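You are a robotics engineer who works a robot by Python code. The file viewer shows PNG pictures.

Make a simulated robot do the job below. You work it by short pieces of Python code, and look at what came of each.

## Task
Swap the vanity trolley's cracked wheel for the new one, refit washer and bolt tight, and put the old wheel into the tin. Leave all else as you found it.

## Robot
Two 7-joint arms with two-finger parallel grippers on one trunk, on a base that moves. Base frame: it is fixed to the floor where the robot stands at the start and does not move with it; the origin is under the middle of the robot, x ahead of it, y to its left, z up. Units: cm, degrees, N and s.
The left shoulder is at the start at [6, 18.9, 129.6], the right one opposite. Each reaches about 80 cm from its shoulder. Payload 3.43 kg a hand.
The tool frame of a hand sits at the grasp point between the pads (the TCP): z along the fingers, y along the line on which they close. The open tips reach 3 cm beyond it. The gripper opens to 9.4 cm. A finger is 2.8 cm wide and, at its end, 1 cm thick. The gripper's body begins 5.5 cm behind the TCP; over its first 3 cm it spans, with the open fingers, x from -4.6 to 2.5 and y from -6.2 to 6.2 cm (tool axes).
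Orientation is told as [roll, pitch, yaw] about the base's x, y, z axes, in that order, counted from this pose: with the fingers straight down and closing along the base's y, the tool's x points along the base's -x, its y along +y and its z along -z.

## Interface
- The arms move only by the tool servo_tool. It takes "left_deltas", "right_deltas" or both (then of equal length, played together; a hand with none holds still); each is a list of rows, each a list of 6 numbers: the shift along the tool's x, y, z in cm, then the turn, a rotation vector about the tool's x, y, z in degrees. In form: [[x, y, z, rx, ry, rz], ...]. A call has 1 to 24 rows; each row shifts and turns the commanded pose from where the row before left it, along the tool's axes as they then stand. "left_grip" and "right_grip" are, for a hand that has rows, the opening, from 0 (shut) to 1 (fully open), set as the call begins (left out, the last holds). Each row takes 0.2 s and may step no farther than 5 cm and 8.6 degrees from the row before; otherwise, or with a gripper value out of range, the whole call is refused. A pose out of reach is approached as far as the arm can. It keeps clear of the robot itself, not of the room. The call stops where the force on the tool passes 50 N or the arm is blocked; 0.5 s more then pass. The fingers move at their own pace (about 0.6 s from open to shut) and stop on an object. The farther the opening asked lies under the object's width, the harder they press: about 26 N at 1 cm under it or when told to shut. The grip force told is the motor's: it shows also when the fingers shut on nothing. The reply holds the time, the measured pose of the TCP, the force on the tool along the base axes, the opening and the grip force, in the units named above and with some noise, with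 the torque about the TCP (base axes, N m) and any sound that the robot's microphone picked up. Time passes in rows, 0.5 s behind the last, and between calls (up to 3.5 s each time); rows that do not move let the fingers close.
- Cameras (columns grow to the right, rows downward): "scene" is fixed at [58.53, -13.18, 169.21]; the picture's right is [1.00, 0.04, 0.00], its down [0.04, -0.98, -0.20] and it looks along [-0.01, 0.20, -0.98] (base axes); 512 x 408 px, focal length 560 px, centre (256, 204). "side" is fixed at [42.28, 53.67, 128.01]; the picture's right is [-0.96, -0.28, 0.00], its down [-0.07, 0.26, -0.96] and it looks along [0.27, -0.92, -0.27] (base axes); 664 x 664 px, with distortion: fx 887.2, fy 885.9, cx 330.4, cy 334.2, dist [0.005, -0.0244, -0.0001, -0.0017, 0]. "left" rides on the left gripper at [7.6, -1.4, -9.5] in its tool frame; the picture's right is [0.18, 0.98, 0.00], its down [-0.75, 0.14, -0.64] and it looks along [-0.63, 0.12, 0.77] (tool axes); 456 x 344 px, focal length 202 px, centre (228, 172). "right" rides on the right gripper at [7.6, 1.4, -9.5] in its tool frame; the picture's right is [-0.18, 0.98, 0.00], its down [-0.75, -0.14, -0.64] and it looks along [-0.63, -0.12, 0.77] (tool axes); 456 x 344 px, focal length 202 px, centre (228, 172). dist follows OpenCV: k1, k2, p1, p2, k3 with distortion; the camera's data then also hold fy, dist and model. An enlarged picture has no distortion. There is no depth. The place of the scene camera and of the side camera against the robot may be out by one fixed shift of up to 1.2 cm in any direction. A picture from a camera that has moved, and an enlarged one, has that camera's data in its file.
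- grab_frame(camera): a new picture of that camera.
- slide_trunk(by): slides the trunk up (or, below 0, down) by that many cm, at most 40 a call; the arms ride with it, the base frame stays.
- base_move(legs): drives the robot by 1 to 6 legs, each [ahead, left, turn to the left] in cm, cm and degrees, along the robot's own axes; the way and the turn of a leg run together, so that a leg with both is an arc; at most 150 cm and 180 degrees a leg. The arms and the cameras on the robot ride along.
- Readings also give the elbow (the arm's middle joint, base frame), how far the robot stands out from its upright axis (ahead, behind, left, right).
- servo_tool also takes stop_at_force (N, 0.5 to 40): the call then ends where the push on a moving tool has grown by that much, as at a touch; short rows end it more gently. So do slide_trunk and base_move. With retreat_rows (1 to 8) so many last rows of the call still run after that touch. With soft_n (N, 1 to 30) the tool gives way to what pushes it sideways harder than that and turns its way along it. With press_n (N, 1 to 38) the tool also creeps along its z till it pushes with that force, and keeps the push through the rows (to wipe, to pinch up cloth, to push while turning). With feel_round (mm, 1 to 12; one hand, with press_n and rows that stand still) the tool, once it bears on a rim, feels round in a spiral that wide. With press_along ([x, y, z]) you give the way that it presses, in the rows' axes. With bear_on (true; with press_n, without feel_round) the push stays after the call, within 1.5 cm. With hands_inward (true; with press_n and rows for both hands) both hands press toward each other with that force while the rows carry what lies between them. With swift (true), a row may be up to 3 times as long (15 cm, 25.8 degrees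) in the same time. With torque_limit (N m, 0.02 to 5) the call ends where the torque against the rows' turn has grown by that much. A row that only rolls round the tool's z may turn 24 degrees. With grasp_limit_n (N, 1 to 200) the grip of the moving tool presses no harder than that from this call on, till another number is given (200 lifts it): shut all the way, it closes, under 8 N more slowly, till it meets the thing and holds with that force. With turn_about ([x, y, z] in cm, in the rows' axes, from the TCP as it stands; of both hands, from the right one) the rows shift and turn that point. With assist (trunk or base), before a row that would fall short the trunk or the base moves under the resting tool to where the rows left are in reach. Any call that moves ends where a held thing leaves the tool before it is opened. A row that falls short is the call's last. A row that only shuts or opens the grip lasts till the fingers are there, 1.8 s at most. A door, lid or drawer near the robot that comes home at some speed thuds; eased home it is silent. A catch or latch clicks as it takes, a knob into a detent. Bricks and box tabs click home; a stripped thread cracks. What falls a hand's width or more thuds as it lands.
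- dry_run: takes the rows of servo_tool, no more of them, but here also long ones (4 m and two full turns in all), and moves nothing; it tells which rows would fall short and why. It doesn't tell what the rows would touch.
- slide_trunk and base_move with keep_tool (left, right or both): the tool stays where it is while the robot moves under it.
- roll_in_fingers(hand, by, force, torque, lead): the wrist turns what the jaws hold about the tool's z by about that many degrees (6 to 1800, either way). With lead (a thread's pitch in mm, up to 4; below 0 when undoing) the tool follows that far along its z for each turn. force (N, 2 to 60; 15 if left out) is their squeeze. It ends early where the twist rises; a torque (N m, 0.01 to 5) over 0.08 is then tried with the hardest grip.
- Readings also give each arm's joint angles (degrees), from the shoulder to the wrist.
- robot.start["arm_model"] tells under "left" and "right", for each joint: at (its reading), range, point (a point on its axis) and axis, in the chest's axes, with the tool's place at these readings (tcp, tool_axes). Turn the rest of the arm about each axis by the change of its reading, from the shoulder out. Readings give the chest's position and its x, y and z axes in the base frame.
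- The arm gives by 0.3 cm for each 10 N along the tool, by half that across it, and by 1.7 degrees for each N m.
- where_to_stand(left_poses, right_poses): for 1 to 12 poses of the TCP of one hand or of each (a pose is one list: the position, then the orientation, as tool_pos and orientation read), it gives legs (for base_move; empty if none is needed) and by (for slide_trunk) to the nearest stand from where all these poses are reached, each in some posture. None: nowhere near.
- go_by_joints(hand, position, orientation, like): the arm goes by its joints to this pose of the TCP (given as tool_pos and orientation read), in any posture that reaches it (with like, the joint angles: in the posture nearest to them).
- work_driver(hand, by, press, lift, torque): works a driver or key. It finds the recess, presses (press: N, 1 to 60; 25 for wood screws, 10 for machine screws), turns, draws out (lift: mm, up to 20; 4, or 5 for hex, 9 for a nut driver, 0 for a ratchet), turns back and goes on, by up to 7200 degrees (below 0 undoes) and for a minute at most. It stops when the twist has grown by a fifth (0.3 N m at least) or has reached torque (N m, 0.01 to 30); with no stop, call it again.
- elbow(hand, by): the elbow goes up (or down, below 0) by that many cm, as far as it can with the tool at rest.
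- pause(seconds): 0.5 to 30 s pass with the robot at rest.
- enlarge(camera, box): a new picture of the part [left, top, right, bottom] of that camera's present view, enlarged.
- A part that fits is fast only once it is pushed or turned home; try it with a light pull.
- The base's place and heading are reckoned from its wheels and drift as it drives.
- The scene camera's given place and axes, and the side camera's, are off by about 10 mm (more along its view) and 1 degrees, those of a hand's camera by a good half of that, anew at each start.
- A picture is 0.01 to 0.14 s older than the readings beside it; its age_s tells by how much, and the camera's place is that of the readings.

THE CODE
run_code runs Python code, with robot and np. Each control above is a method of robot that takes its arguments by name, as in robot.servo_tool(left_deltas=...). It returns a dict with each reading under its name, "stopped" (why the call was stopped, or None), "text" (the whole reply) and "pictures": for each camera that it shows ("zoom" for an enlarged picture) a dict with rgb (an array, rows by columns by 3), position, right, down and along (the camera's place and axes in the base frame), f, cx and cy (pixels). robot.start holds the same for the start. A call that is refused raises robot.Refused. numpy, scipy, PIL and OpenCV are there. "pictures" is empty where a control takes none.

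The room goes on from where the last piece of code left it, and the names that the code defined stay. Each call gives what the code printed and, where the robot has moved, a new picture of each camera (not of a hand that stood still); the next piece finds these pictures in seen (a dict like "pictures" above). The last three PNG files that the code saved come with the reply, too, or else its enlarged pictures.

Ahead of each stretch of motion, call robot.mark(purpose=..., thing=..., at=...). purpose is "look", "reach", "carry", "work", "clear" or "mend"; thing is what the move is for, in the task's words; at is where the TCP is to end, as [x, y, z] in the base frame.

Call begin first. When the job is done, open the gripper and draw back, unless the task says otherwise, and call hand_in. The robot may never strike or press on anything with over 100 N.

Request:
begin()

```text
The code runs in /workdir/runs/start0.
time: 0.0
left_tool_pos: [39.49, 12.52, 116.43]
left_orientation: [0.0, 0.1, 0.0]
left_contact_force: [0.0, 0.4, 0.8]
left_torque: [0.0, -0.01, -0.01]
left_gripper_width: 9.41
left_grip_force: 0.1
left_joint angles: [-10.8, 14.0, 17.6, 112.1, 0.0, 36.3, 10.7]
left_elbow: [20.85, 15.99, 157.03]
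right_tool_pos: [31.09, -16.23, 118.73]
right_orientation: [0.0, 0.1, 0.0]
right_contact_force: [0.7, 0.6, 0.5]
right_torque: [0.01, 0.04, 0.01]
right_gripper_width: 9.39
right_grip_force: 0.0
right_joint angles: [-6.2, -0.4, 15.1, 131.8, 0.0, 33.5, 6.2]
right_elbow: [13.15, -18.01, 160.0]
trunk travel left (down, up): [-86.8, 12.2]
robot x, y, heading: [-0.15, -0.0, 0.0]
stands out: [44.3, 23.0, 26.5, 26.1]
chest position: [0.09, -0.04, 129.57]
chest axes: [[1.0, 0.0, -0.001], [0.0, 1.0, 0.0001], [0.001, -0.0001, 1.0]]
at 0 s; pictures: scene, right, left, side
```

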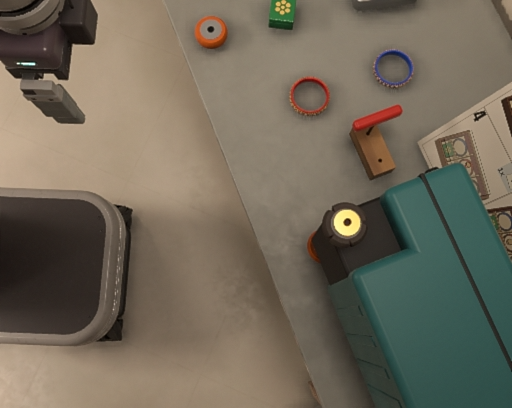

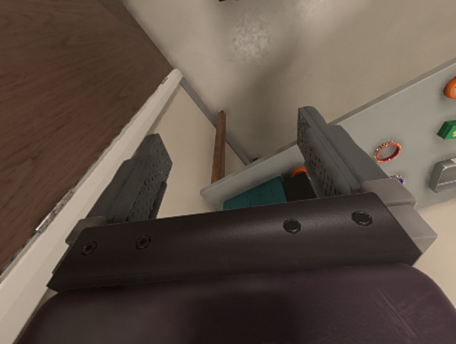

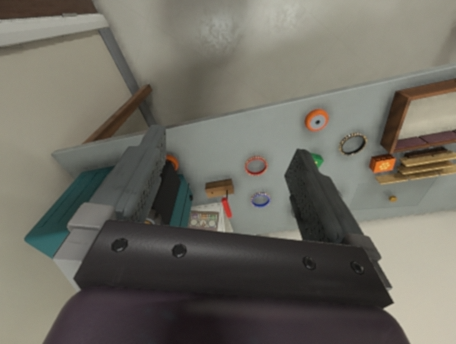

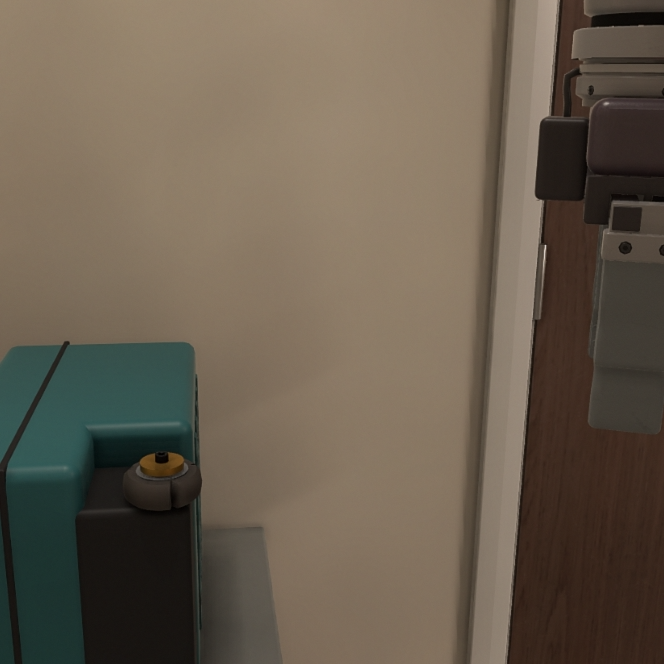

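```python
import numpy as np, json
from PIL import Image
print({k:(v if k not in('pictures','text') else None) for k,v in robot.start.items()})
for k,p in robot.start['pictures'].items():
    print(k,{a:b for a,b in p.items() if a!='rgb'})
def zoom(cam,box,name):
    r=robot.enlarge(camera=cam,box=box)
    p=r['pictures']['zoom']
    Image.fromarray(p['rgb']).save(name)
    print(name,p['rgb'].shape,{a:b for a,b in p.items() if a!='rgb'})
    return p
z1=zoom('scene',[300,180,400,280],'a.png')
z2=zoom('side',[105,425,225,535],'b.png')
z3=zoom('scene',[330,90,430,190],'c.png')
```

```text
{'stopped': None, 'text': None, 'time': 0.0, 'left_tool_pos': [39.49, 12.52, 116.43], 'left_orientation': [0.0, 0.1, 0.0], 'left_contact_force': [0.0, 0.4, 0.8], 'left_torque': [0.0, -0.01, -0.01], 'left_gripper_width': 9.41, 'left_grip_force': 0.1, 'left_joint angles': [-10.8, 14.0, 17.6, 112.1, 0.0, 36.3, 10.7], 'left_elbow': [20.85, 15.99, 157.03], 'right_tool_pos': [31.09, -16.23, 118.73], 'right_orientation': [0.0, 0.1, 0.0], 'right_contact_force': [0.7, 0.6, 0.5], 'right_torque': [0.01, 0.04, 0.01], 'right_gripper_width': 9.39, 'right_grip_force': 0.0, 'right_joint angles': [-6.2, -0.4, 15.1, 131.8, 0.0, 33.5, 6.2], 'right_elbow': [13.15, -18.01, 160.0], 'trunk travel left (down, up)': [-86.8, 12.2], 'robot x, y, heading': [-0.15, -0.0, 0.0], 'stands out': [44.3, 23.0, 26.5, 26.1], 'chest position': [0.09, -0.04, 129.57], 'chest axes': [[1.0, 0.0, -0.001], [0.0, 1.0, 0.0001], [0.001, -0.0001, 1.0]], 'pictures': None, 'arm_model': {'left': {'at': [-10.75, 14.03, 17.57, 112.09, 0.0, 36.3, 10.75], 'range': [[-129.0, 129.0], [-18.0, 155.0], [-26.0, 95.0], [2.0, 147.0], [-164.0, 164.0], [-115.0, 55.0], [-172.0, 172.0]], 'point': [[5.88, 18.9, -9.96], [5.87, 18.9, 0.04], [9.63, 18.18, 15.45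], [20.69, 16.08, 27.17], [28.48, 14.6, 22.25], [39.19, 12.57, 7.44], [39.2, 12.57, 0.44]], 'axis': [[-0.001, 0.0001, 1.0], [0.1866, 0.9824, 0.0001], [0.1866, 0.9824, 0.0001], [0.1866, 0.9824, 0.0001], [-0.5825, 0.1105, 0.8053], [0.1866, 0.9824, 0.0001], [-0.0011, 0.0001, 1.0]], 'slides': [False, False, False, False, False, False, False], 'tcp': [39.22, 12.57, -13.06], 'tool_axes': [[-1.0, 0.0001, -0.0011], [0.0001, 1.0, -0.0001], [0.0011, -0.0001, -1.0]]}, 'right': {'at': [-6.18, -0.42, 15.1, 131.82, 0.0, 33.49, 6.17], 'range': [[-129.0, 129.0], [-18.0, 155.0], [-26.0, 95.0], [2.0, 147.0], [-164.0, 164.0], [-115.0, 55.0], [-172.0, 172.0]], 'point': [[5.88, -18.87, -9.95], [5.87, -18.87, 0.05], [5.74, -18.88, 15.92], [13.06, -18.08, 30.41], [20.69, -17.26, 25.11], [30.79, -16.17, 9.78], [30.8, -16.17, 2.78]], 'axis': [[0.001, -0.0001, -1.0], [-0.1076, 0.9942, -0.0002], [-0.1076, 0.9942, -0.0002], [-0.1076, 0.9942, -0.0002], [0.5495, 0.0593, -0.8334], [-0.1077, 0.9942, -0.0002], [0.0011, -0.0001, -1.0]], 'slides': [False, False, False, False, False, False, False], 'tcp': [30.82, -16.17, -10.72], 'tool_axes': [[-1.0, -0.0001, -0.0011], [-0.0001, 1.0, -0.0001], [0.0011, -0.0001, -1.0]]}}}
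scene {'position': array([ 58.53, -13.18, 169.21]), 'right': array([0.9993, 0.0367, 0.    ]), 'down': array([ 0.0359, -0.9789, -0.201 ]), 'along': array([-0.0074,  0.2008, -0.9796]), 'f': 560.5, 'cx': 256.0, 'cy': 204.0, 'age_s': 0.052}
right {'position': array([ 23.45, -14.72, 128.3 ]), 'right': array([ 1.850e-01,  9.827e-01, -1.000e-04]), 'down': array([ 0.7543, -0.1419,  0.6411]), 'along': array([ 0.6299, -0.1186, -0.7675]), 'f': 201.8, 'cx': 228.0, 'cy': 172.0, 'age_s': 0.025}
left {'position': array([ 31.79,  11.03, 125.82]), 'right': array([-1.846e-01,  9.828e-01, -4.000e-04]), 'down': array([0.7544, 0.142 , 0.6409]), 'along': array([ 0.6299,  0.118 , -0.7677]), 'f': 201.8, 'cx': 228.0, 'cy': 172.0, 'age_s': 0.045}
side {'position': array([ 42.28,  53.67, 128.01]), 'right': array([-0.9607, -0.2778,  0.    ]), 'down': array([-0.075 ,  0.2595, -0.9628]), 'along': array([ 0.2674, -0.9249, -0.2701]), 'f': 887.2, 'cx': 330.4, 'cy': 334.2, 'fy': 885.9, 'dist': array([ 0.005 , -0.0244, -0.0001, -0.0017,  0.    ]), 'model': 'radial', 'age_s': 0.031}
a.png (408, 512, 3) {'position': array([ 58.53, -13.18, 169.21]), 'right': array([0.9993, 0.0367, 0.    ]), 'down': array([ 0.0359, -0.9789, -0.201 ]), 'along': array([-0.0074,  0.2008, -0.9796]), 'f': 2286.8, 'cx': -127.5, 'cy': 97.9, 'age_s': 0.052}
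b.png (664, 664, 3) {'position': array([ 42.28,  53.67, 128.01]), 'right': array([-0.9607, -0.2778,  0.    ]), 'down': array([-0.075 ,  0.2595, -0.9628]), 'along': array([ 0.2674, -0.9249, -0.2701]), 'f': 4917.4, 'cx': 1247.4, 'cy': -476.9, 'age_s': 0.031}
c.png (408, 512, 3) {'position': array([ 58.53, -13.18, 169.21]), 'right': array([0.9993, 0.0367, 0.    ]), 'down': array([ 0.0359, -0.9789, -0.201 ]), 'along': array([-0.0074,  0.2008, -0.9796]), 'f': 2286.8, 'cx': -249.9, 'cy': 465.1, 'age_s': 0.052}
at 0 s; pictures: a.png, b.png, c.png
```

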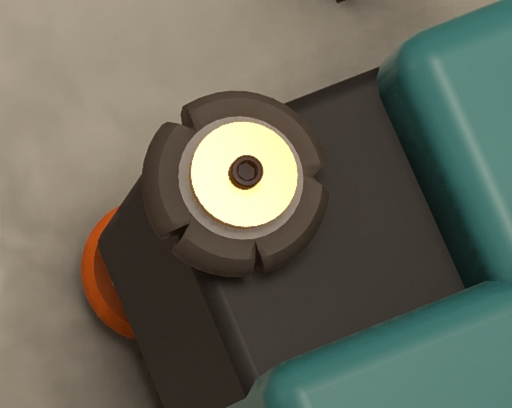

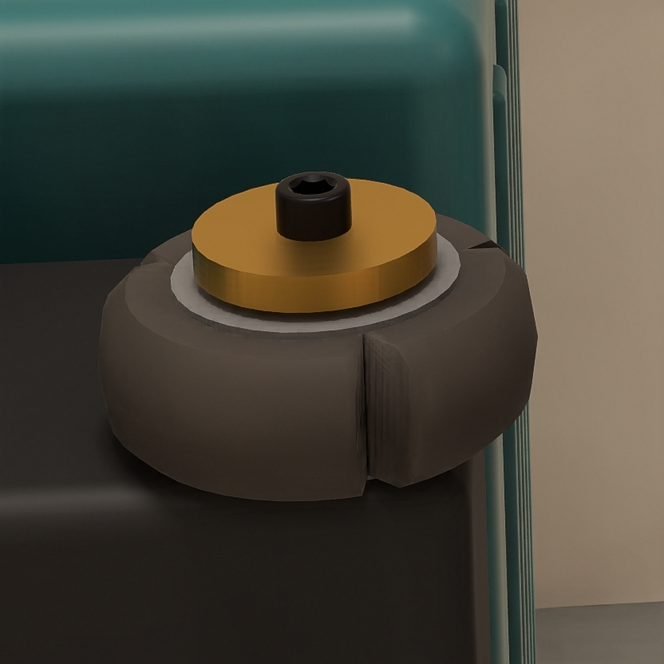

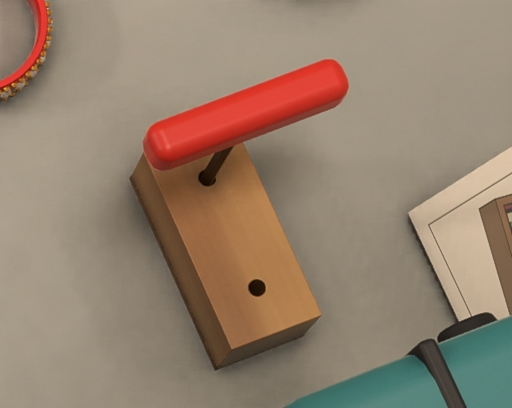

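```python
z4=zoom('scene',[180,0,280,80],'a.png')
z5=zoom('left',[180,90,410,260],'b.png')
z6=zoom('right',[340,40,456,220],'c.png')
```

```text
a.png (408, 512, 3) {'position': array([ 58.53, -13.18, 169.21]), 'right': array([0.9993, 0.0367, 0.    ]), 'down': array([ 0.0359, -0.9789, -0.201 ]), 'along': array([-0.0074,  0.2008, -0.9796]), 'f': 2858.5, 'cx': 388.6, 'cy': 1040.4, 'age_s': 0.052}
b.png (344, 456, 3) {'position': array([ 31.79,  11.03, 125.82]), 'right': array([-1.846e-01,  9.828e-01, -4.000e-04]), 'down': array([0.7544, 0.142 , 0.6409]), 'along': array([ 0.6299,  0.118 , -0.7677]), 'f': 400.2, 'cx': 95.2, 'cy': 166.1, 'age_s': 0.045}
c.png (344, 456, 3) {'position': array([ 23.45, -14.72, 128.3 ]), 'right': array([ 1.850e-01,  9.827e-01, -1.000e-04]), 'down': array([ 0.7543, -0.1419,  0.6411]), 'along': array([ 0.6299, -0.1186, -0.7675]), 'f': 385.7, 'cx': 20.3, 'cy': 252.3, 'age_s': 0.025}
at 0 s; pictures: a.png, b.png, c.png
```

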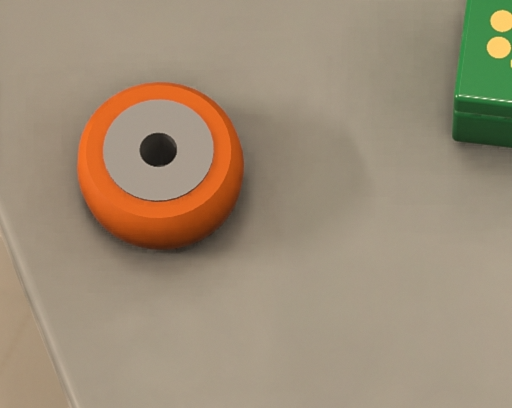

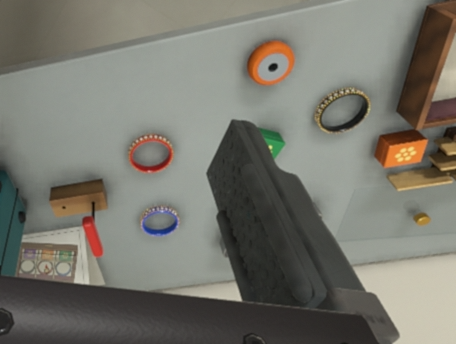

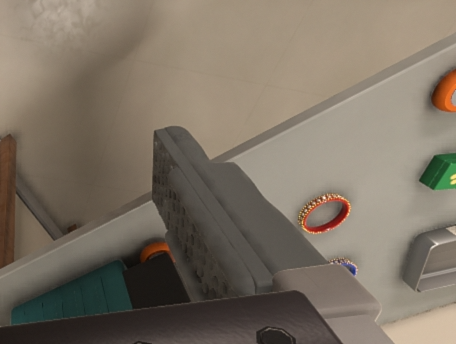

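```python
z7=zoom('scene',[330,0,450,96],'a.png')
z8=zoom('left',[185,165,275,235],'b.png')
z9=zoom('scene',[400,80,512,260],'c.png')
```

```text
a.png (408, 512, 3) {'position': array([ 58.53, -13.18, 169.21]), 'right': array([0.9993, 0.0367, 0.    ]), 'down': array([ 0.0359, -0.9789, -0.201 ]), 'along': array([-0.0074,  0.2008, -0.9796]), 'f': 2382.1, 'cx': -313.5, 'cy': 867.0, 'age_s': 0.052}
b.png (344, 456, 3) {'position': array([ 31.79,  11.03, 125.82]), 'right': array([-1.846e-01,  9.828e-01, -4.000e-04]), 'down': array([0.7544, 0.142 , 0.6409]), 'along': array([ 0.6299,  0.118 , -0.7677]), 'f': 991.9, 'cx': 218.2, 'cy': 34.4, 'age_s': 0.045}
c.png (408, 512, 3) {'position': array([ 58.53, -13.18, 169.21]), 'right': array([0.9993, 0.0367, 0.    ]), 'down': array([ 0.0359, -0.9789, -0.201 ]), 'along': array([-0.0074,  0.2008, -0.9796]), 'f': 1270.4, 'cx': -68.3, 'cy': 281.1, 'age_s': 0.052}
at 0 s; pictures: a.png, b.png, c.png
```

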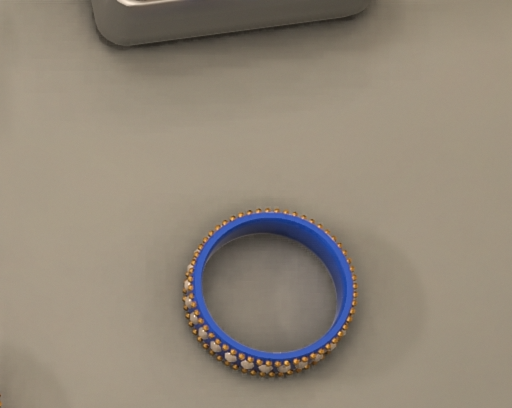

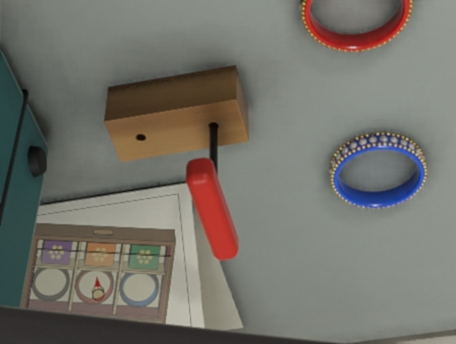

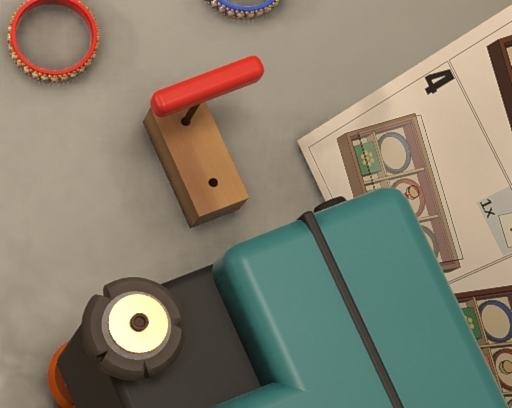

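```python
def ray(p,u,v):
    d=np.array(p['along'])+np.array(p['right'])*(u-p['cx'])/p['f']+np.array(p['down'])*(v-p['cy'])/p.get('fy',p['f'])
    return np.array(p['position'],float),d/np.linalg.norm(d)
def tri(*obs):
    A=np.zeros((3,3));b=np.zeros(3)
    R=[ray(*o) for o in obs]
    for o,d in R:
        M=np.eye(3)-np.outer(d,d);A+=M;b+=M@o
    x=np.linalg.solve(A,b)
    res=[np.linalg.norm(np.cross(x-o,d)) for o,d in R]
    return x.round(2),np.round(res,2)
def onz(p,u,v,z):
    o,d=ray(p,u,v);return (o+d*(z-o[2])/d[2]).round(2)
def proj(p,X):
    d=np.array(X)-np.array(p['position']);z=d@np.array(p['along'])
    return np.array([p['cx']+p['f']*(d@np.array(p['right']))/z,p['cy']+p.get('fy',p['f'])*(d@np.array(p['down']))/z])
print('bolt',tri((z1,246.5,171),(z2,313,183)))
print('key hole',tri((z3,207,178),(z8,213,125)))
print('hole2',tri((z3,257,288),(z8,141,137)))
print('handle end1',tri((z3,155,143),(z8,200,168)))
print('handle end2',tri((z3,340,75),(z8,226,252)))
print('new wheel',tri((z4,158,149),(z5,272.5,67)))
print('block corner top',tri((z3,232,349),(z8,105,121)))
print('block corner bottom',tri((z3,217,369),(z8,108,87)))
print('block corner bottom',tri((z3,130,180),(z8,236,66)))
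print('block corner top',tri((z3,321,316),(z8,121,161)))
print('blue', tri((z7,275,283),(z8,378,176)))
```

```text
bolt (array([ 70.02,  -0.87, 101.97]), array([0.83, 0.83]))
key hole (array([76.19, 18.37, 80.42]), array([0.73, 0.73]))
hole2 (array([78.29, 13.92, 80.21]), array([0.81, 0.81]))
handle end1 (array([72.82, 17.14, 87.44]), array([0.62, 0.62]))
handle end2 (array([79.74, 19.99, 87.65]), array([0.58, 0.58]))
new wheel (array([49.01, 35.39, 81.49]), array([0.38, 0.38]))
block corner top (array([77.33, 11.41, 80.12]), array([0.86, 0.86]))
block corner bottom (array([77.37, 11.35, 76.89]), array([0.83, 0.83]))
block corner bottom (array([73.57, 19.32, 77.35]), array([0.82, 0.82]))
block corner top (array([80.91, 12.9 , 80.1 ]), array([0.84, 0.84]))
blue (array([81.11, 31.26, 78.45]), array([0.5, 0.5]))
at 0 s; pictures: none, as the robot has not moved
```

```python
S0=robot.start['pictures']['scene'];L0=robot.start['pictures']['left'];R0=robot.start['pictures']['right'];D0=robot.start['pictures']['side']
for z in (76,78):
    print(z,'edge',onz(S0,165,0,z),onz(S0,320,408,z),'left cam',onz(L0,53,152,z),onz(L0,455,65,z),'right',onz(R0,201,191,z),onz(R0,455,57,z))
    print(' tin',onz(z7,100,46,z),onz(z7,372,12,z),onz(z6,403,270,z),onz(z6,420,232,z+3),onz(z6,415,292,z+3))
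    print(' wheel',onz(z4,158,149,z+2.2),onz(z5,272.5,67,z+2.2))
print(tri((L0,53,152),(R0,201,191)))
print('red',tri((z5,151,153),(z6,325,213)),tri((z5,151,153),(S0,310,96)))
Image.fromarray(S0['rgb']).resize((1024,816),Image.LANCZOS).save('a.png')
z10=zoom('left',[280,160,350,250],'b.png')
z11=zoom('right',[406,140,456,210],'c.png')
r=robot.where_to_stand(left_poses=[[70,-1,104,0,0,0],[70,-1,112,0,0,0],[49,35,81,0,0,20],[49,35,100,0,0,20],[80,47,84,0,0,20],[78.3,14,85,0,0,20]],right_poses=[[76.3,18.4,88,0,0,22],[76.3,18.4,110,0,0,22],[70,-1,116,0,0,22]])
print(r)
```

```text
76 edge [39.74 43.49 76.  ] [ 69.13 -26.58  76.  ] left cam [ 74.68 -33.84  76.  ] [32.79 62.66 76.  ] right [ 73.46 -34.2   76.  ] [42.29 34.57 76.  ]
 tin [74.27 42.58 76.  ] [85.98 44.62 76.  ] [83.54 45.5  76.  ] [71.55 41.09 79.  ] [86.47 46.58 79.  ]
 wheel [48.68 36.76 78.2 ] [50.36 37.66 78.2 ]
78 edge [40.15 42.28 78.  ] [ 68.91 -26.29  78.  ] left cam [ 72.95 -32.04  78.  ] [32.75 60.59 78.  ] right [ 71.55 -33.46  78.  ] [41.57 32.68 78.  ]
 tin [73.93 41.38 78.  ] [85.4  43.38 78.  ] [81.24 43.2  78.  ] [69.6  38.83 81.  ] [83.91 44.1  81.  ]
 wheel [48.9  35.66 80.2 ] [49.58 36.55 80.2 ]
(array([ 75.5 , -34.94,  74.44]), array([0.4, 0.4]))
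red (array([66.65, 26.35, 77.57]), array([0.48, 0.48])) (array([66.57, 25.53, 78.11]), array([0.62, 0.62]))
b.png (344, 456, 3) {'position': array([ 31.79,  11.03, 125.82]), 'right': array([-1.846e-01,  9.828e-01, -4.000e-04]), 'down': array([0.7544, 0.142 , 0.6409]), 'along': array([ 0.6299,  0.118 , -0.7677]), 'f': 771.5, 'cx': -104.5, 'cy': 45.9, 'age_s': 0.045}
c.png (344, 456, 3) {'position': array([ 23.45, -14.72, 128.3 ]), 'right': array([ 1.850e-01,  9.827e-01, -1.000e-04]), 'down': array([ 0.7543, -0.1419,  0.6411]), 'along': array([ 0.6299, -0.1186, -0.7675]), 'f': 991.9, 'cx': -664.5, 'cy': 157.3, 'age_s': 0.025}
{'stopped': None, 'text': 'legs: None\nby: None', 'legs': None, 'by': None, 'pictures': {}}
at 0 s; pictures: scene, side, a.png, b.png, c.png
```

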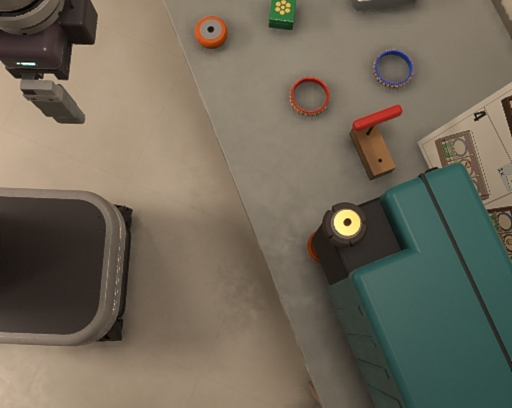

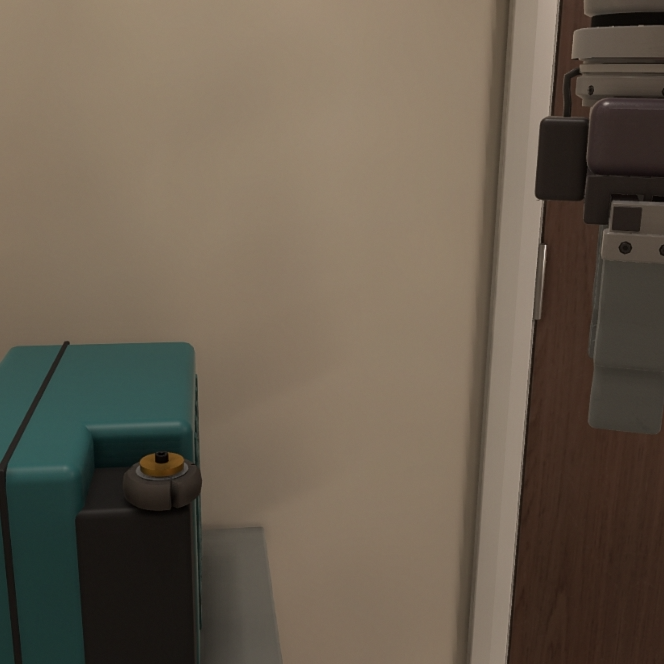

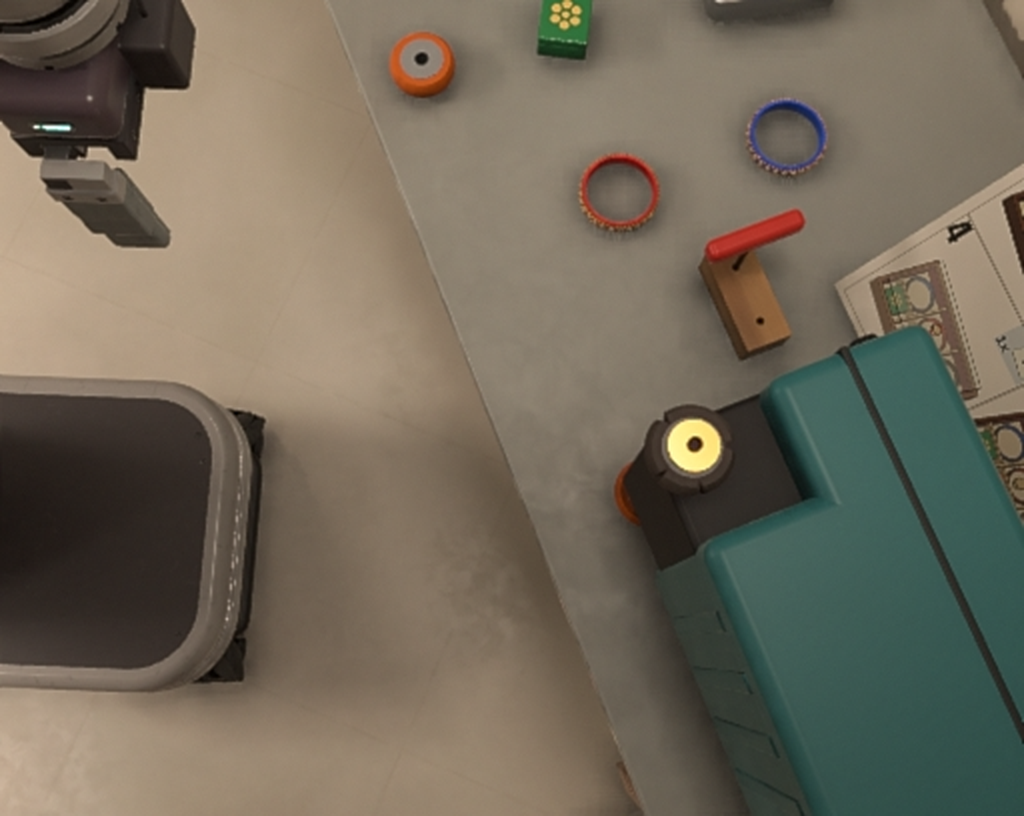

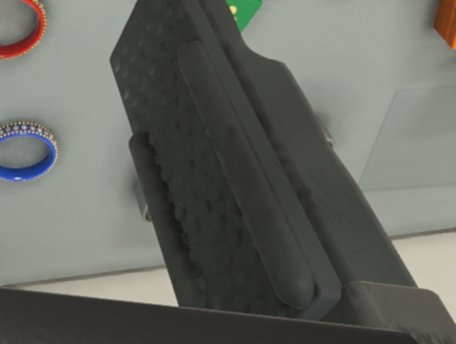

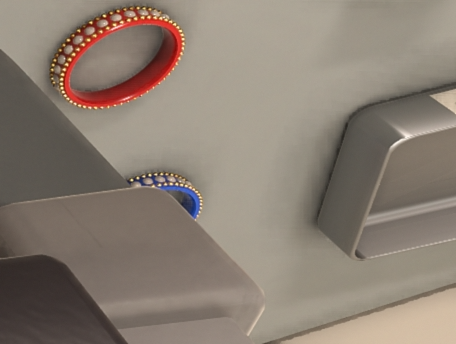

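```python
from scipy.spatial.transform import Rotation as Rot
AM=robot.start['arm_model']
def fk(hand,q,allpts=False):
    m=AM[hand];R=np.eye(3);t=np.zeros(3);pts=[]
    for i in range(7):
        p=np.array(m['point'][i]);a=np.array(m['axis'][i]);a=a/np.linalg.norm(a)
        pts.append(R@p+t)
        Ri=Rot.from_rotvec(a*np.radians(q[i]-m['at'][i])).as_matrix()
        t=t+R@(p-Ri@p);R=R@Ri
    tcp=R@np.array(m['tcp'])+t
    return (tcp,R@np.array(m['tool_axes']).T,pts) if allpts else (tcp,R@np.array(m['tool_axes']).T)
P=[]
for a in np.arange(-15,152,6):
  for b in np.arange(-23,93,8):
    for c in np.arange(5,145,6):
      d=180-a-b-c
      if -112<d<52:
        t,_=fk('left',[0,a,b,c,0,d,0]);P.append((t[0]-5.87,t[2]))
P=np.array(P)
for dz in range(-60,5,5):
    s=P[abs(P[:,1]-dz)<1.5]
    print(dz,s[:,0].min().round(1),s[:,0].max().round(1)) if len(s) else None
for lp,rp in [([[70,-1,104,0,0,0],[49,36,80,0,0,20],[79,48,84,0,0,20]],[[76.3,18.4,88,0,0,22],[70,-1,114,0,0,22]]),([[70,-1,104,0,0,0],[49,36,80,0,0,20]],[[76.3,18.4,88,0,0,22],[70,-1,114,0,0,22]]),([[70,-1,104,0,0,0],[49,36,80,0,0,20],[79,48,84,0,0,20]],None)]:
    print(robot.where_to_stand(left_poses=lp,**({'right_poses':rp} if rp else {}))['text'])
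```

```text
-60 -26.8 44.6
-55 -29.9 48.4
-50 -31.8 51.7
-45 -33.0 53.0
-40 -33.7 54.8
-35 -33.1 54.8
-30 -13.2 54.9
-25 -9.1 53.5
-20 -7.4 51.9
-15 16.2 48.3
-10 18.3 43.6
-5 18.7 38.0
legs: [[45.0, 0.0, 0.0], [0.0, 0.0, -15.0]]
by: -10.0
legs: [[37.5, 7.5, 0.0], [0.0, 0.0, 30.0]]
by: -10.0
legs: [[30.0, 7.5, 0.0], [0.0, 0.0, -15.0]]
by: -10.0
at 0 s; pictures: scene, side
```

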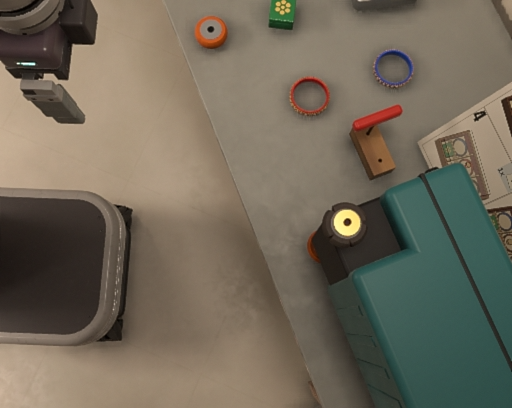

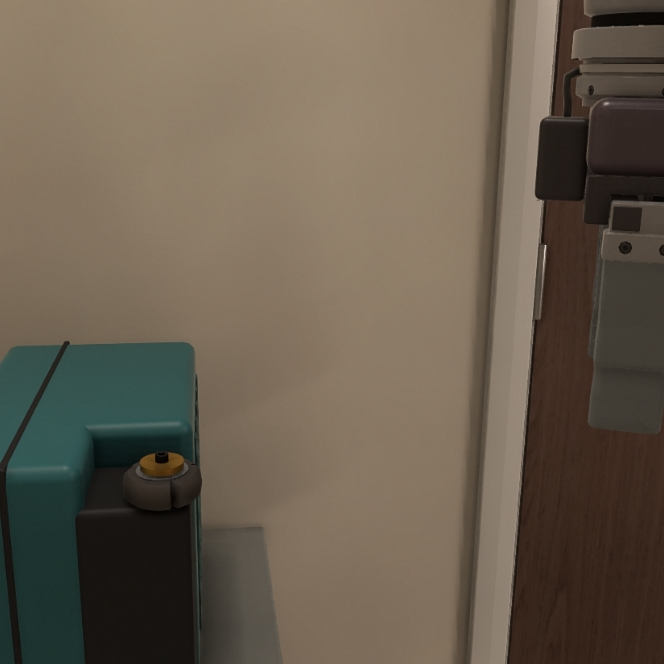

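```python
def zoom(cam,box,name=None):
    r=robot.enlarge(camera=cam,box=[int(round(b)) for b in box])
    p=r['pictures']['zoom']
    if name: Image.fromarray(p['rgb']).save(name)
    return p
SZ={'scene':(512,408),'side':(664,664),'left':(456,344),'right':(456,344)}
def zc(cam,u,v,k,name=None):
    W,H=SZ[cam];w,h=W/k,H/k
    u=min(max(u,w/2),W-w/2);v=min(max(v,h/2),H-h/2)
    return zoom(cam,[u-w/2,v-h/2,u+w/2,v+h/2],name)
sKey=zc('scene',376,140,5.2,'a.png')
sBolt=zc('scene',347,222,6)
sWheel=zc('scene',211,33,6)
dBolt=zc('side',162,478,6)
dF=zc('side',620,340,3,'b.png')
sF=zc('scene',55,100,5,'c.png')
```

```text
at 0 s; pictures: a.png, b.png, c.png
```

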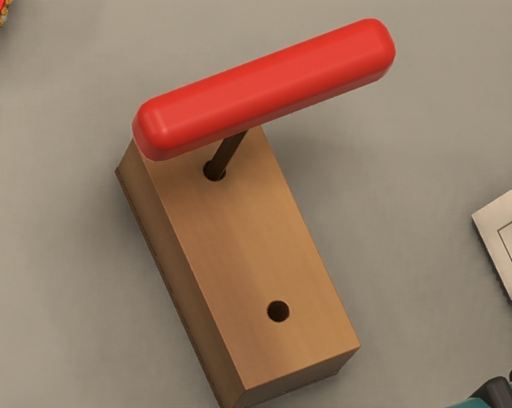

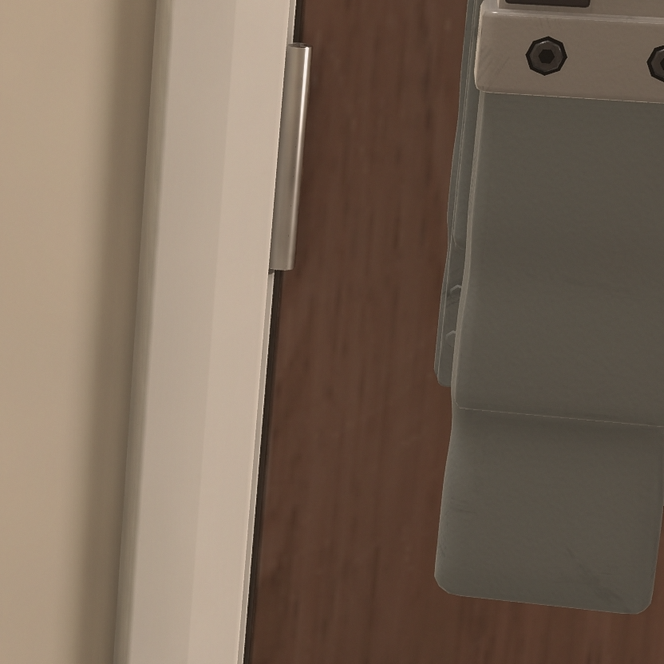

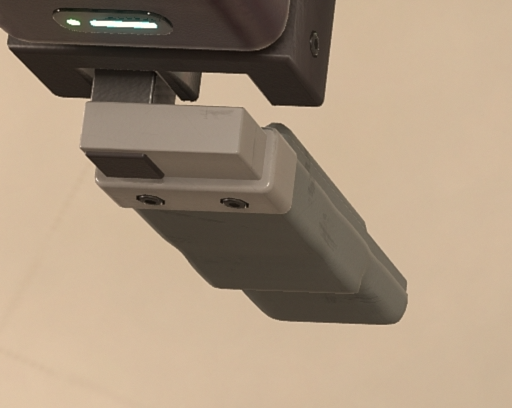

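```python
print(proj(sF,[39.49-1.4,6.82,113.43]),proj(sF,[39.49+1.4,6.82,113.43]))
print(proj(dF,[39.49-1.4,18.22,113.43]),proj(dF,[39.49+1.4,18.22,113.43]),proj(dF,[39.49+1.4,7.82,113.43]))
robot.mark(purpose='reach',thing='hex key',at=[65.2,1.9,118.7])
r=robot.base_move(legs=[[32.0,5.4,15]])
print(r['text'])
last=r
```

```text
[322.29957112 289.9678166 ] [454.70317368 294.584166  ]
[696.60448186 697.42941417] [479.51894233 674.25155209] [475.49448292 443.58196362]
time: 2.7
left_tool_pos: [65.69, 31.71, 116.43]
left_orientation: [0.0, 0.2, 15.1]
left_contact_force: [0.1, -0.1, -0.4]
left_torque: [0.03, 0.0, -0.01]
left_gripper_width: 9.41
left_grip_force: 0.0
left_joint angles: [-10.8, 14.1, 17.5, 112.0, 0.0, 36.5, 10.7]
left_elbow: [46.75, 30.07, 156.79]
right_tool_pos: [65.12, 1.81, 118.76]
right_orientation: [0.0, 0.1, 15.0]
right_contact_force: [0.9, -0.2, 0.5]
right_torque: [0.05, 0.04, 0.05]
right_gripper_width: 9.39
right_grip_force: 0.1
right_joint angles: [-6.1, -0.3, 15.1, 131.7, 0.0, 33.6, 6.1]
right_elbow: [48.09, -4.73, 159.68]
trunk travel left (down, up): [-86.8, 12.2]
robot x, y, heading: [30.52, 9.37, 14.9]
stands out: [44.5, 24.1, 26.6, 26.1]
chest position: [31.0, 9.41, 129.58]
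chest axes: [[0.966, 0.2584, -0.002], [-0.2584, 0.966, -0.0001], [0.0019, 0.0006, 1.0]]
at 3 s; pictures: scene, right, left, side
```

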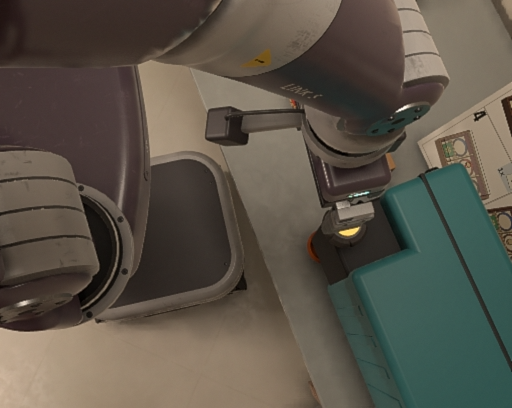

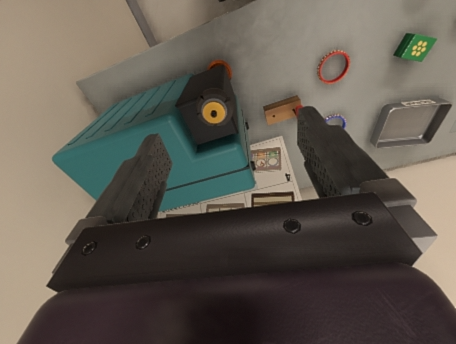

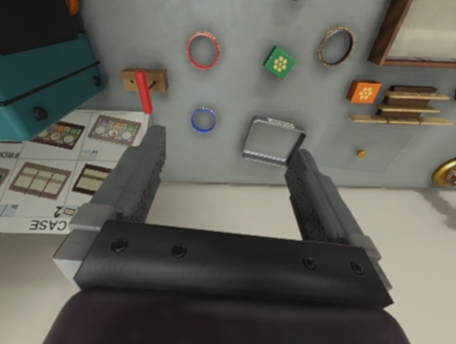

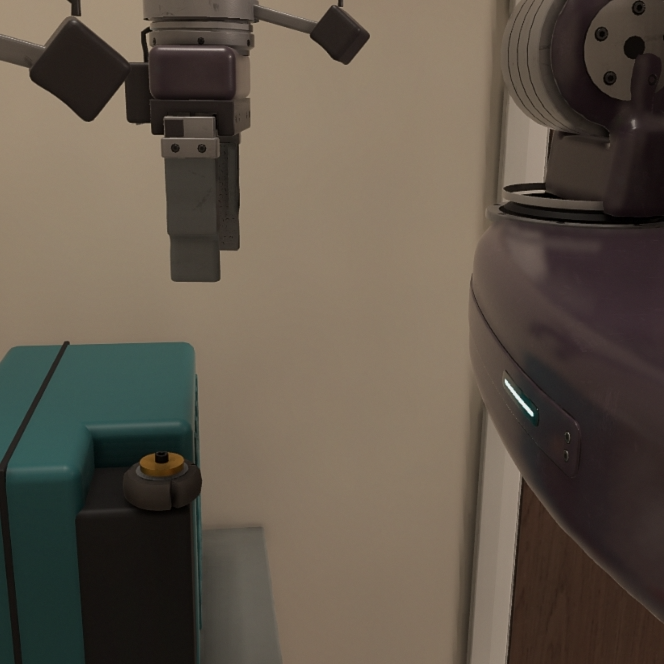

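```python
V1=dict(seen);st1=last
r1Bolt=zc('right',214,112,6,'a.png')
r1Key=zc('right',285,110,6,'b.png')
l1Key=zc('left',145,90,6,'c.png')
```

```text
at 3 s; pictures: a.png, b.png, c.png
```

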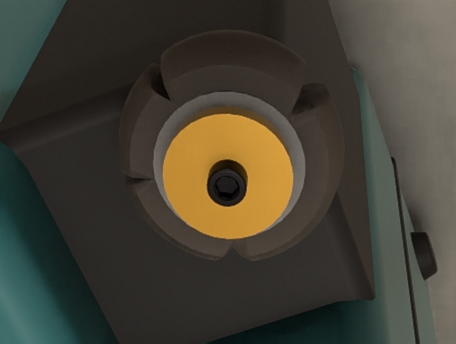

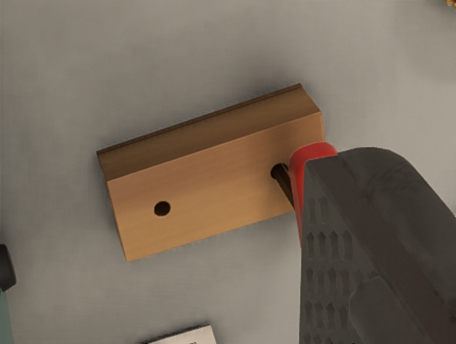

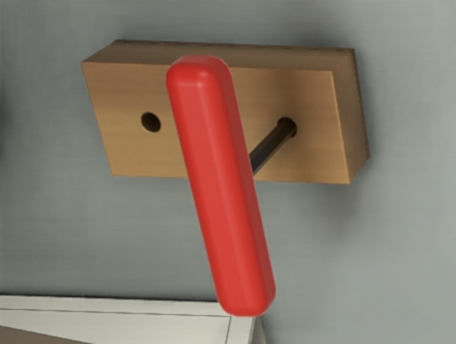

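```python
r1Tin=zc('right',410,120,4.5,'a.png')
l1Tin=zc('left',274,140,5,'b.png')
d1F=zc('side',200,215,4,'c.png')
```

```text
at 3 s; pictures: a.png, b.png, c.png
```

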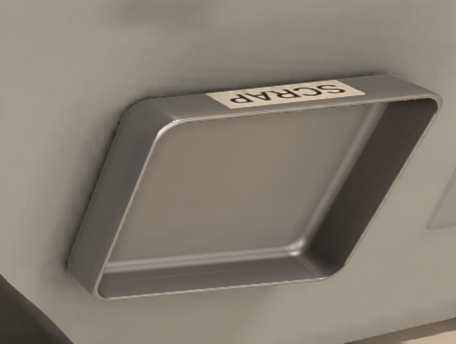

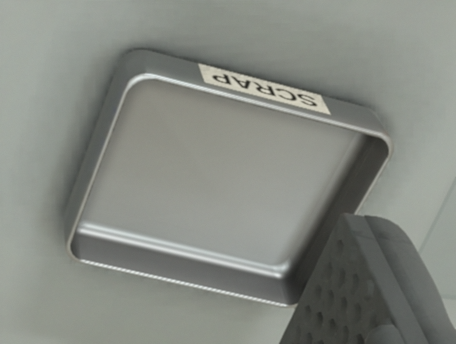

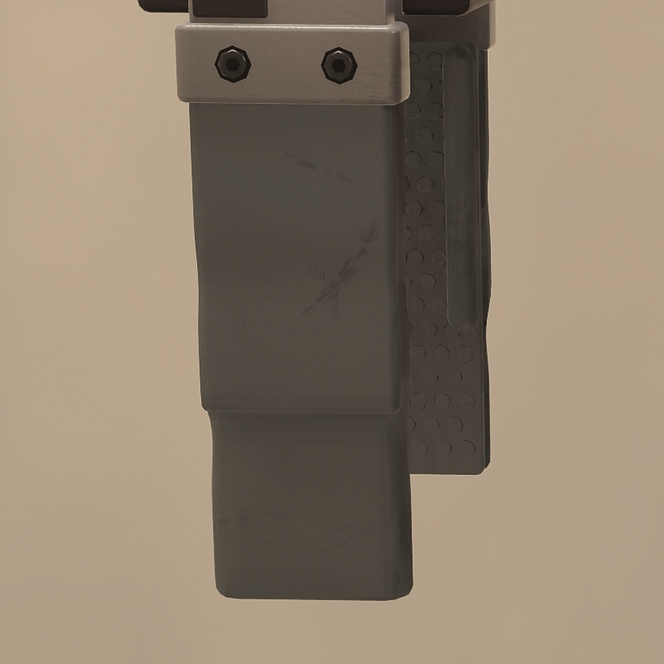

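```python
def mont(ps,name,cols=2):
    ims=[p['rgb'] if isinstance(p,dict) else p for p in ps]
    H=max(i.shape[0] for i in ims);W=max(i.shape[1] for i in ims)
    rows=(len(ims)+cols-1)//cols
    M=np.zeros((H*rows,W*cols,3),np.uint8)
    for k,i in enumerate(ims): M[(k//cols)*H:(k//cols)*H+i.shape[0],(k%cols)*W:(k%cols)*W+i.shape[1]]=i
    Image.fromarray(M).save(name)
R00=np.diag([-1.,1,-1])
def Rof(o): return Rot.from_euler('xyz',o,degrees=True).as_matrix()@R00
def pose(st,h): return np.array(st[h+'_tool_pos'],float),Rof(st[h+'_orientation'])
import cv2
def draw(p,pts,col=(0,255,0)):
    im=(p['rgb']).copy()
    for X in pts:
        u,v=proj(p,X);cv2.drawMarker(im,(int(round(u)),int(round(v))),col,cv2.MARKER_CROSS,9,1)
    return im
fz={}
ims=[]
for h in('right','left'):
    t,R=pose(st1,h)
    pts=[t+R@np.array([x,y,3]) for x in(-1.4,1.4) for y in(-4.7,4.7,-5.7,5.7)]
    for j,(u,v) in enumerate([(160,150),(303,130)] if h=='right' else [(158,145),(298,165)]):
        fz[h,j]=zc(h,u,v,6);ims.append(draw(fz[h,j],pts))
mont(ims,'a.png')
r1G=zc('right',415,48,6);l1G=zc('left',280,62,6)
mont([r1G,l1G],'b.png')
```

```text
at 3 s; pictures: a.png, b.png
```

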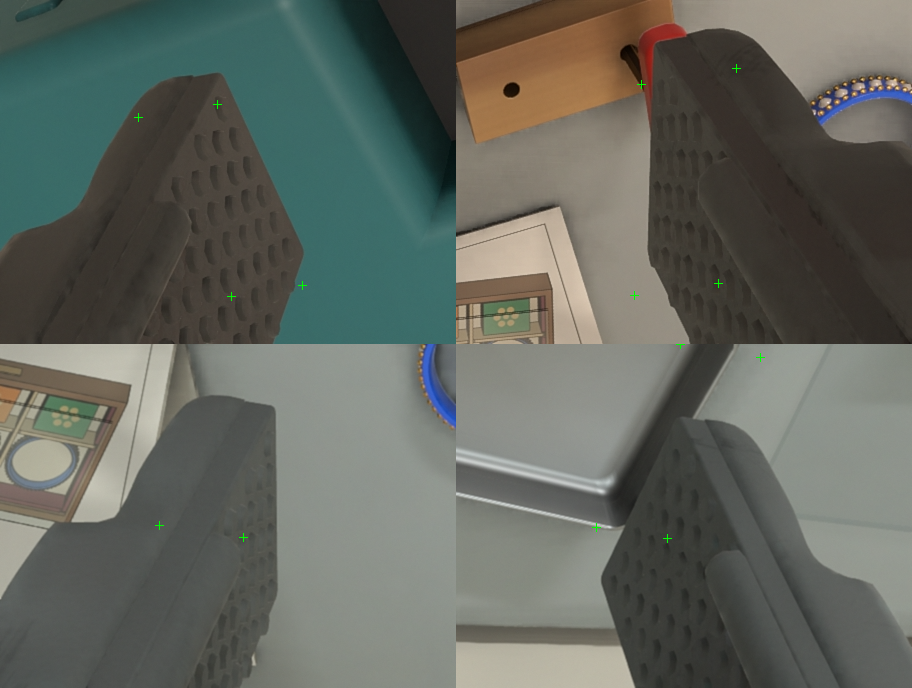

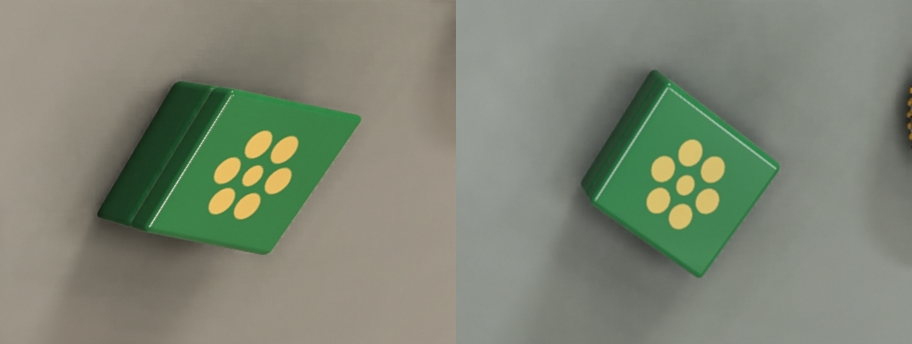

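```python
for i in range(3):
    g=robot.grab_frame(camera='right');p=g['pictures']['right'];print(list(g.keys()),p['position'],p['along'])
for st,V in((robot.start,robot.start['pictures']),(st1,V1)):
  for h in('left','right'):
    t,R=pose(st,h);p=V[h]
    print(h,(R.T@(p['position']-t)).round(3),(R.T@p['right']).round(4),(R.T@p['down']).round(4),(R.T@p['along']).round(4))
mont([sBolt,sWheel],'a.png');Image.fromarray(dBolt['rgb']).save('b.png')
```

```text
['stopped', 'text', 'taken', 'pictures'] [ 57.4    1.23 128.11] [ 0.6376  0.0484 -0.7689]
['stopped', 'text', 'taken', 'pictures'] [ 57.4    1.23 128.11] [ 0.6376  0.0484 -0.7689]
['stopped', 'text', 'taken', 'pictures'] [ 57.4    1.23 128.11] [ 0.6376  0.0484 -0.7689]
left [ 7.716 -1.49  -9.377] [1.846e-01 9.828e-01 7.000e-04] [-0.7533  0.142  -0.6422] [-0.6312  0.118   0.7666]
right [ 7.657  1.51  -9.557] [-1.850e-01  9.827e-01 -2.000e-04] [-0.7532 -0.1419 -0.6424] [-0.6312 -0.1186  0.7664]
left [ 7.517 -1.326 -9.384] [1.815e-01 9.834e-01 8.000e-04] [-0.7534  0.1396 -0.6425] [-0.632   0.1159  0.7663]
right [ 7.623  1.438 -9.337] [-1.835e-01  9.830e-01  9.000e-04] [-0.7548 -0.1403 -0.6407] [-0.6297 -0.1183  0.7678]
at 3 s; pictures: a.png, b.png
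```

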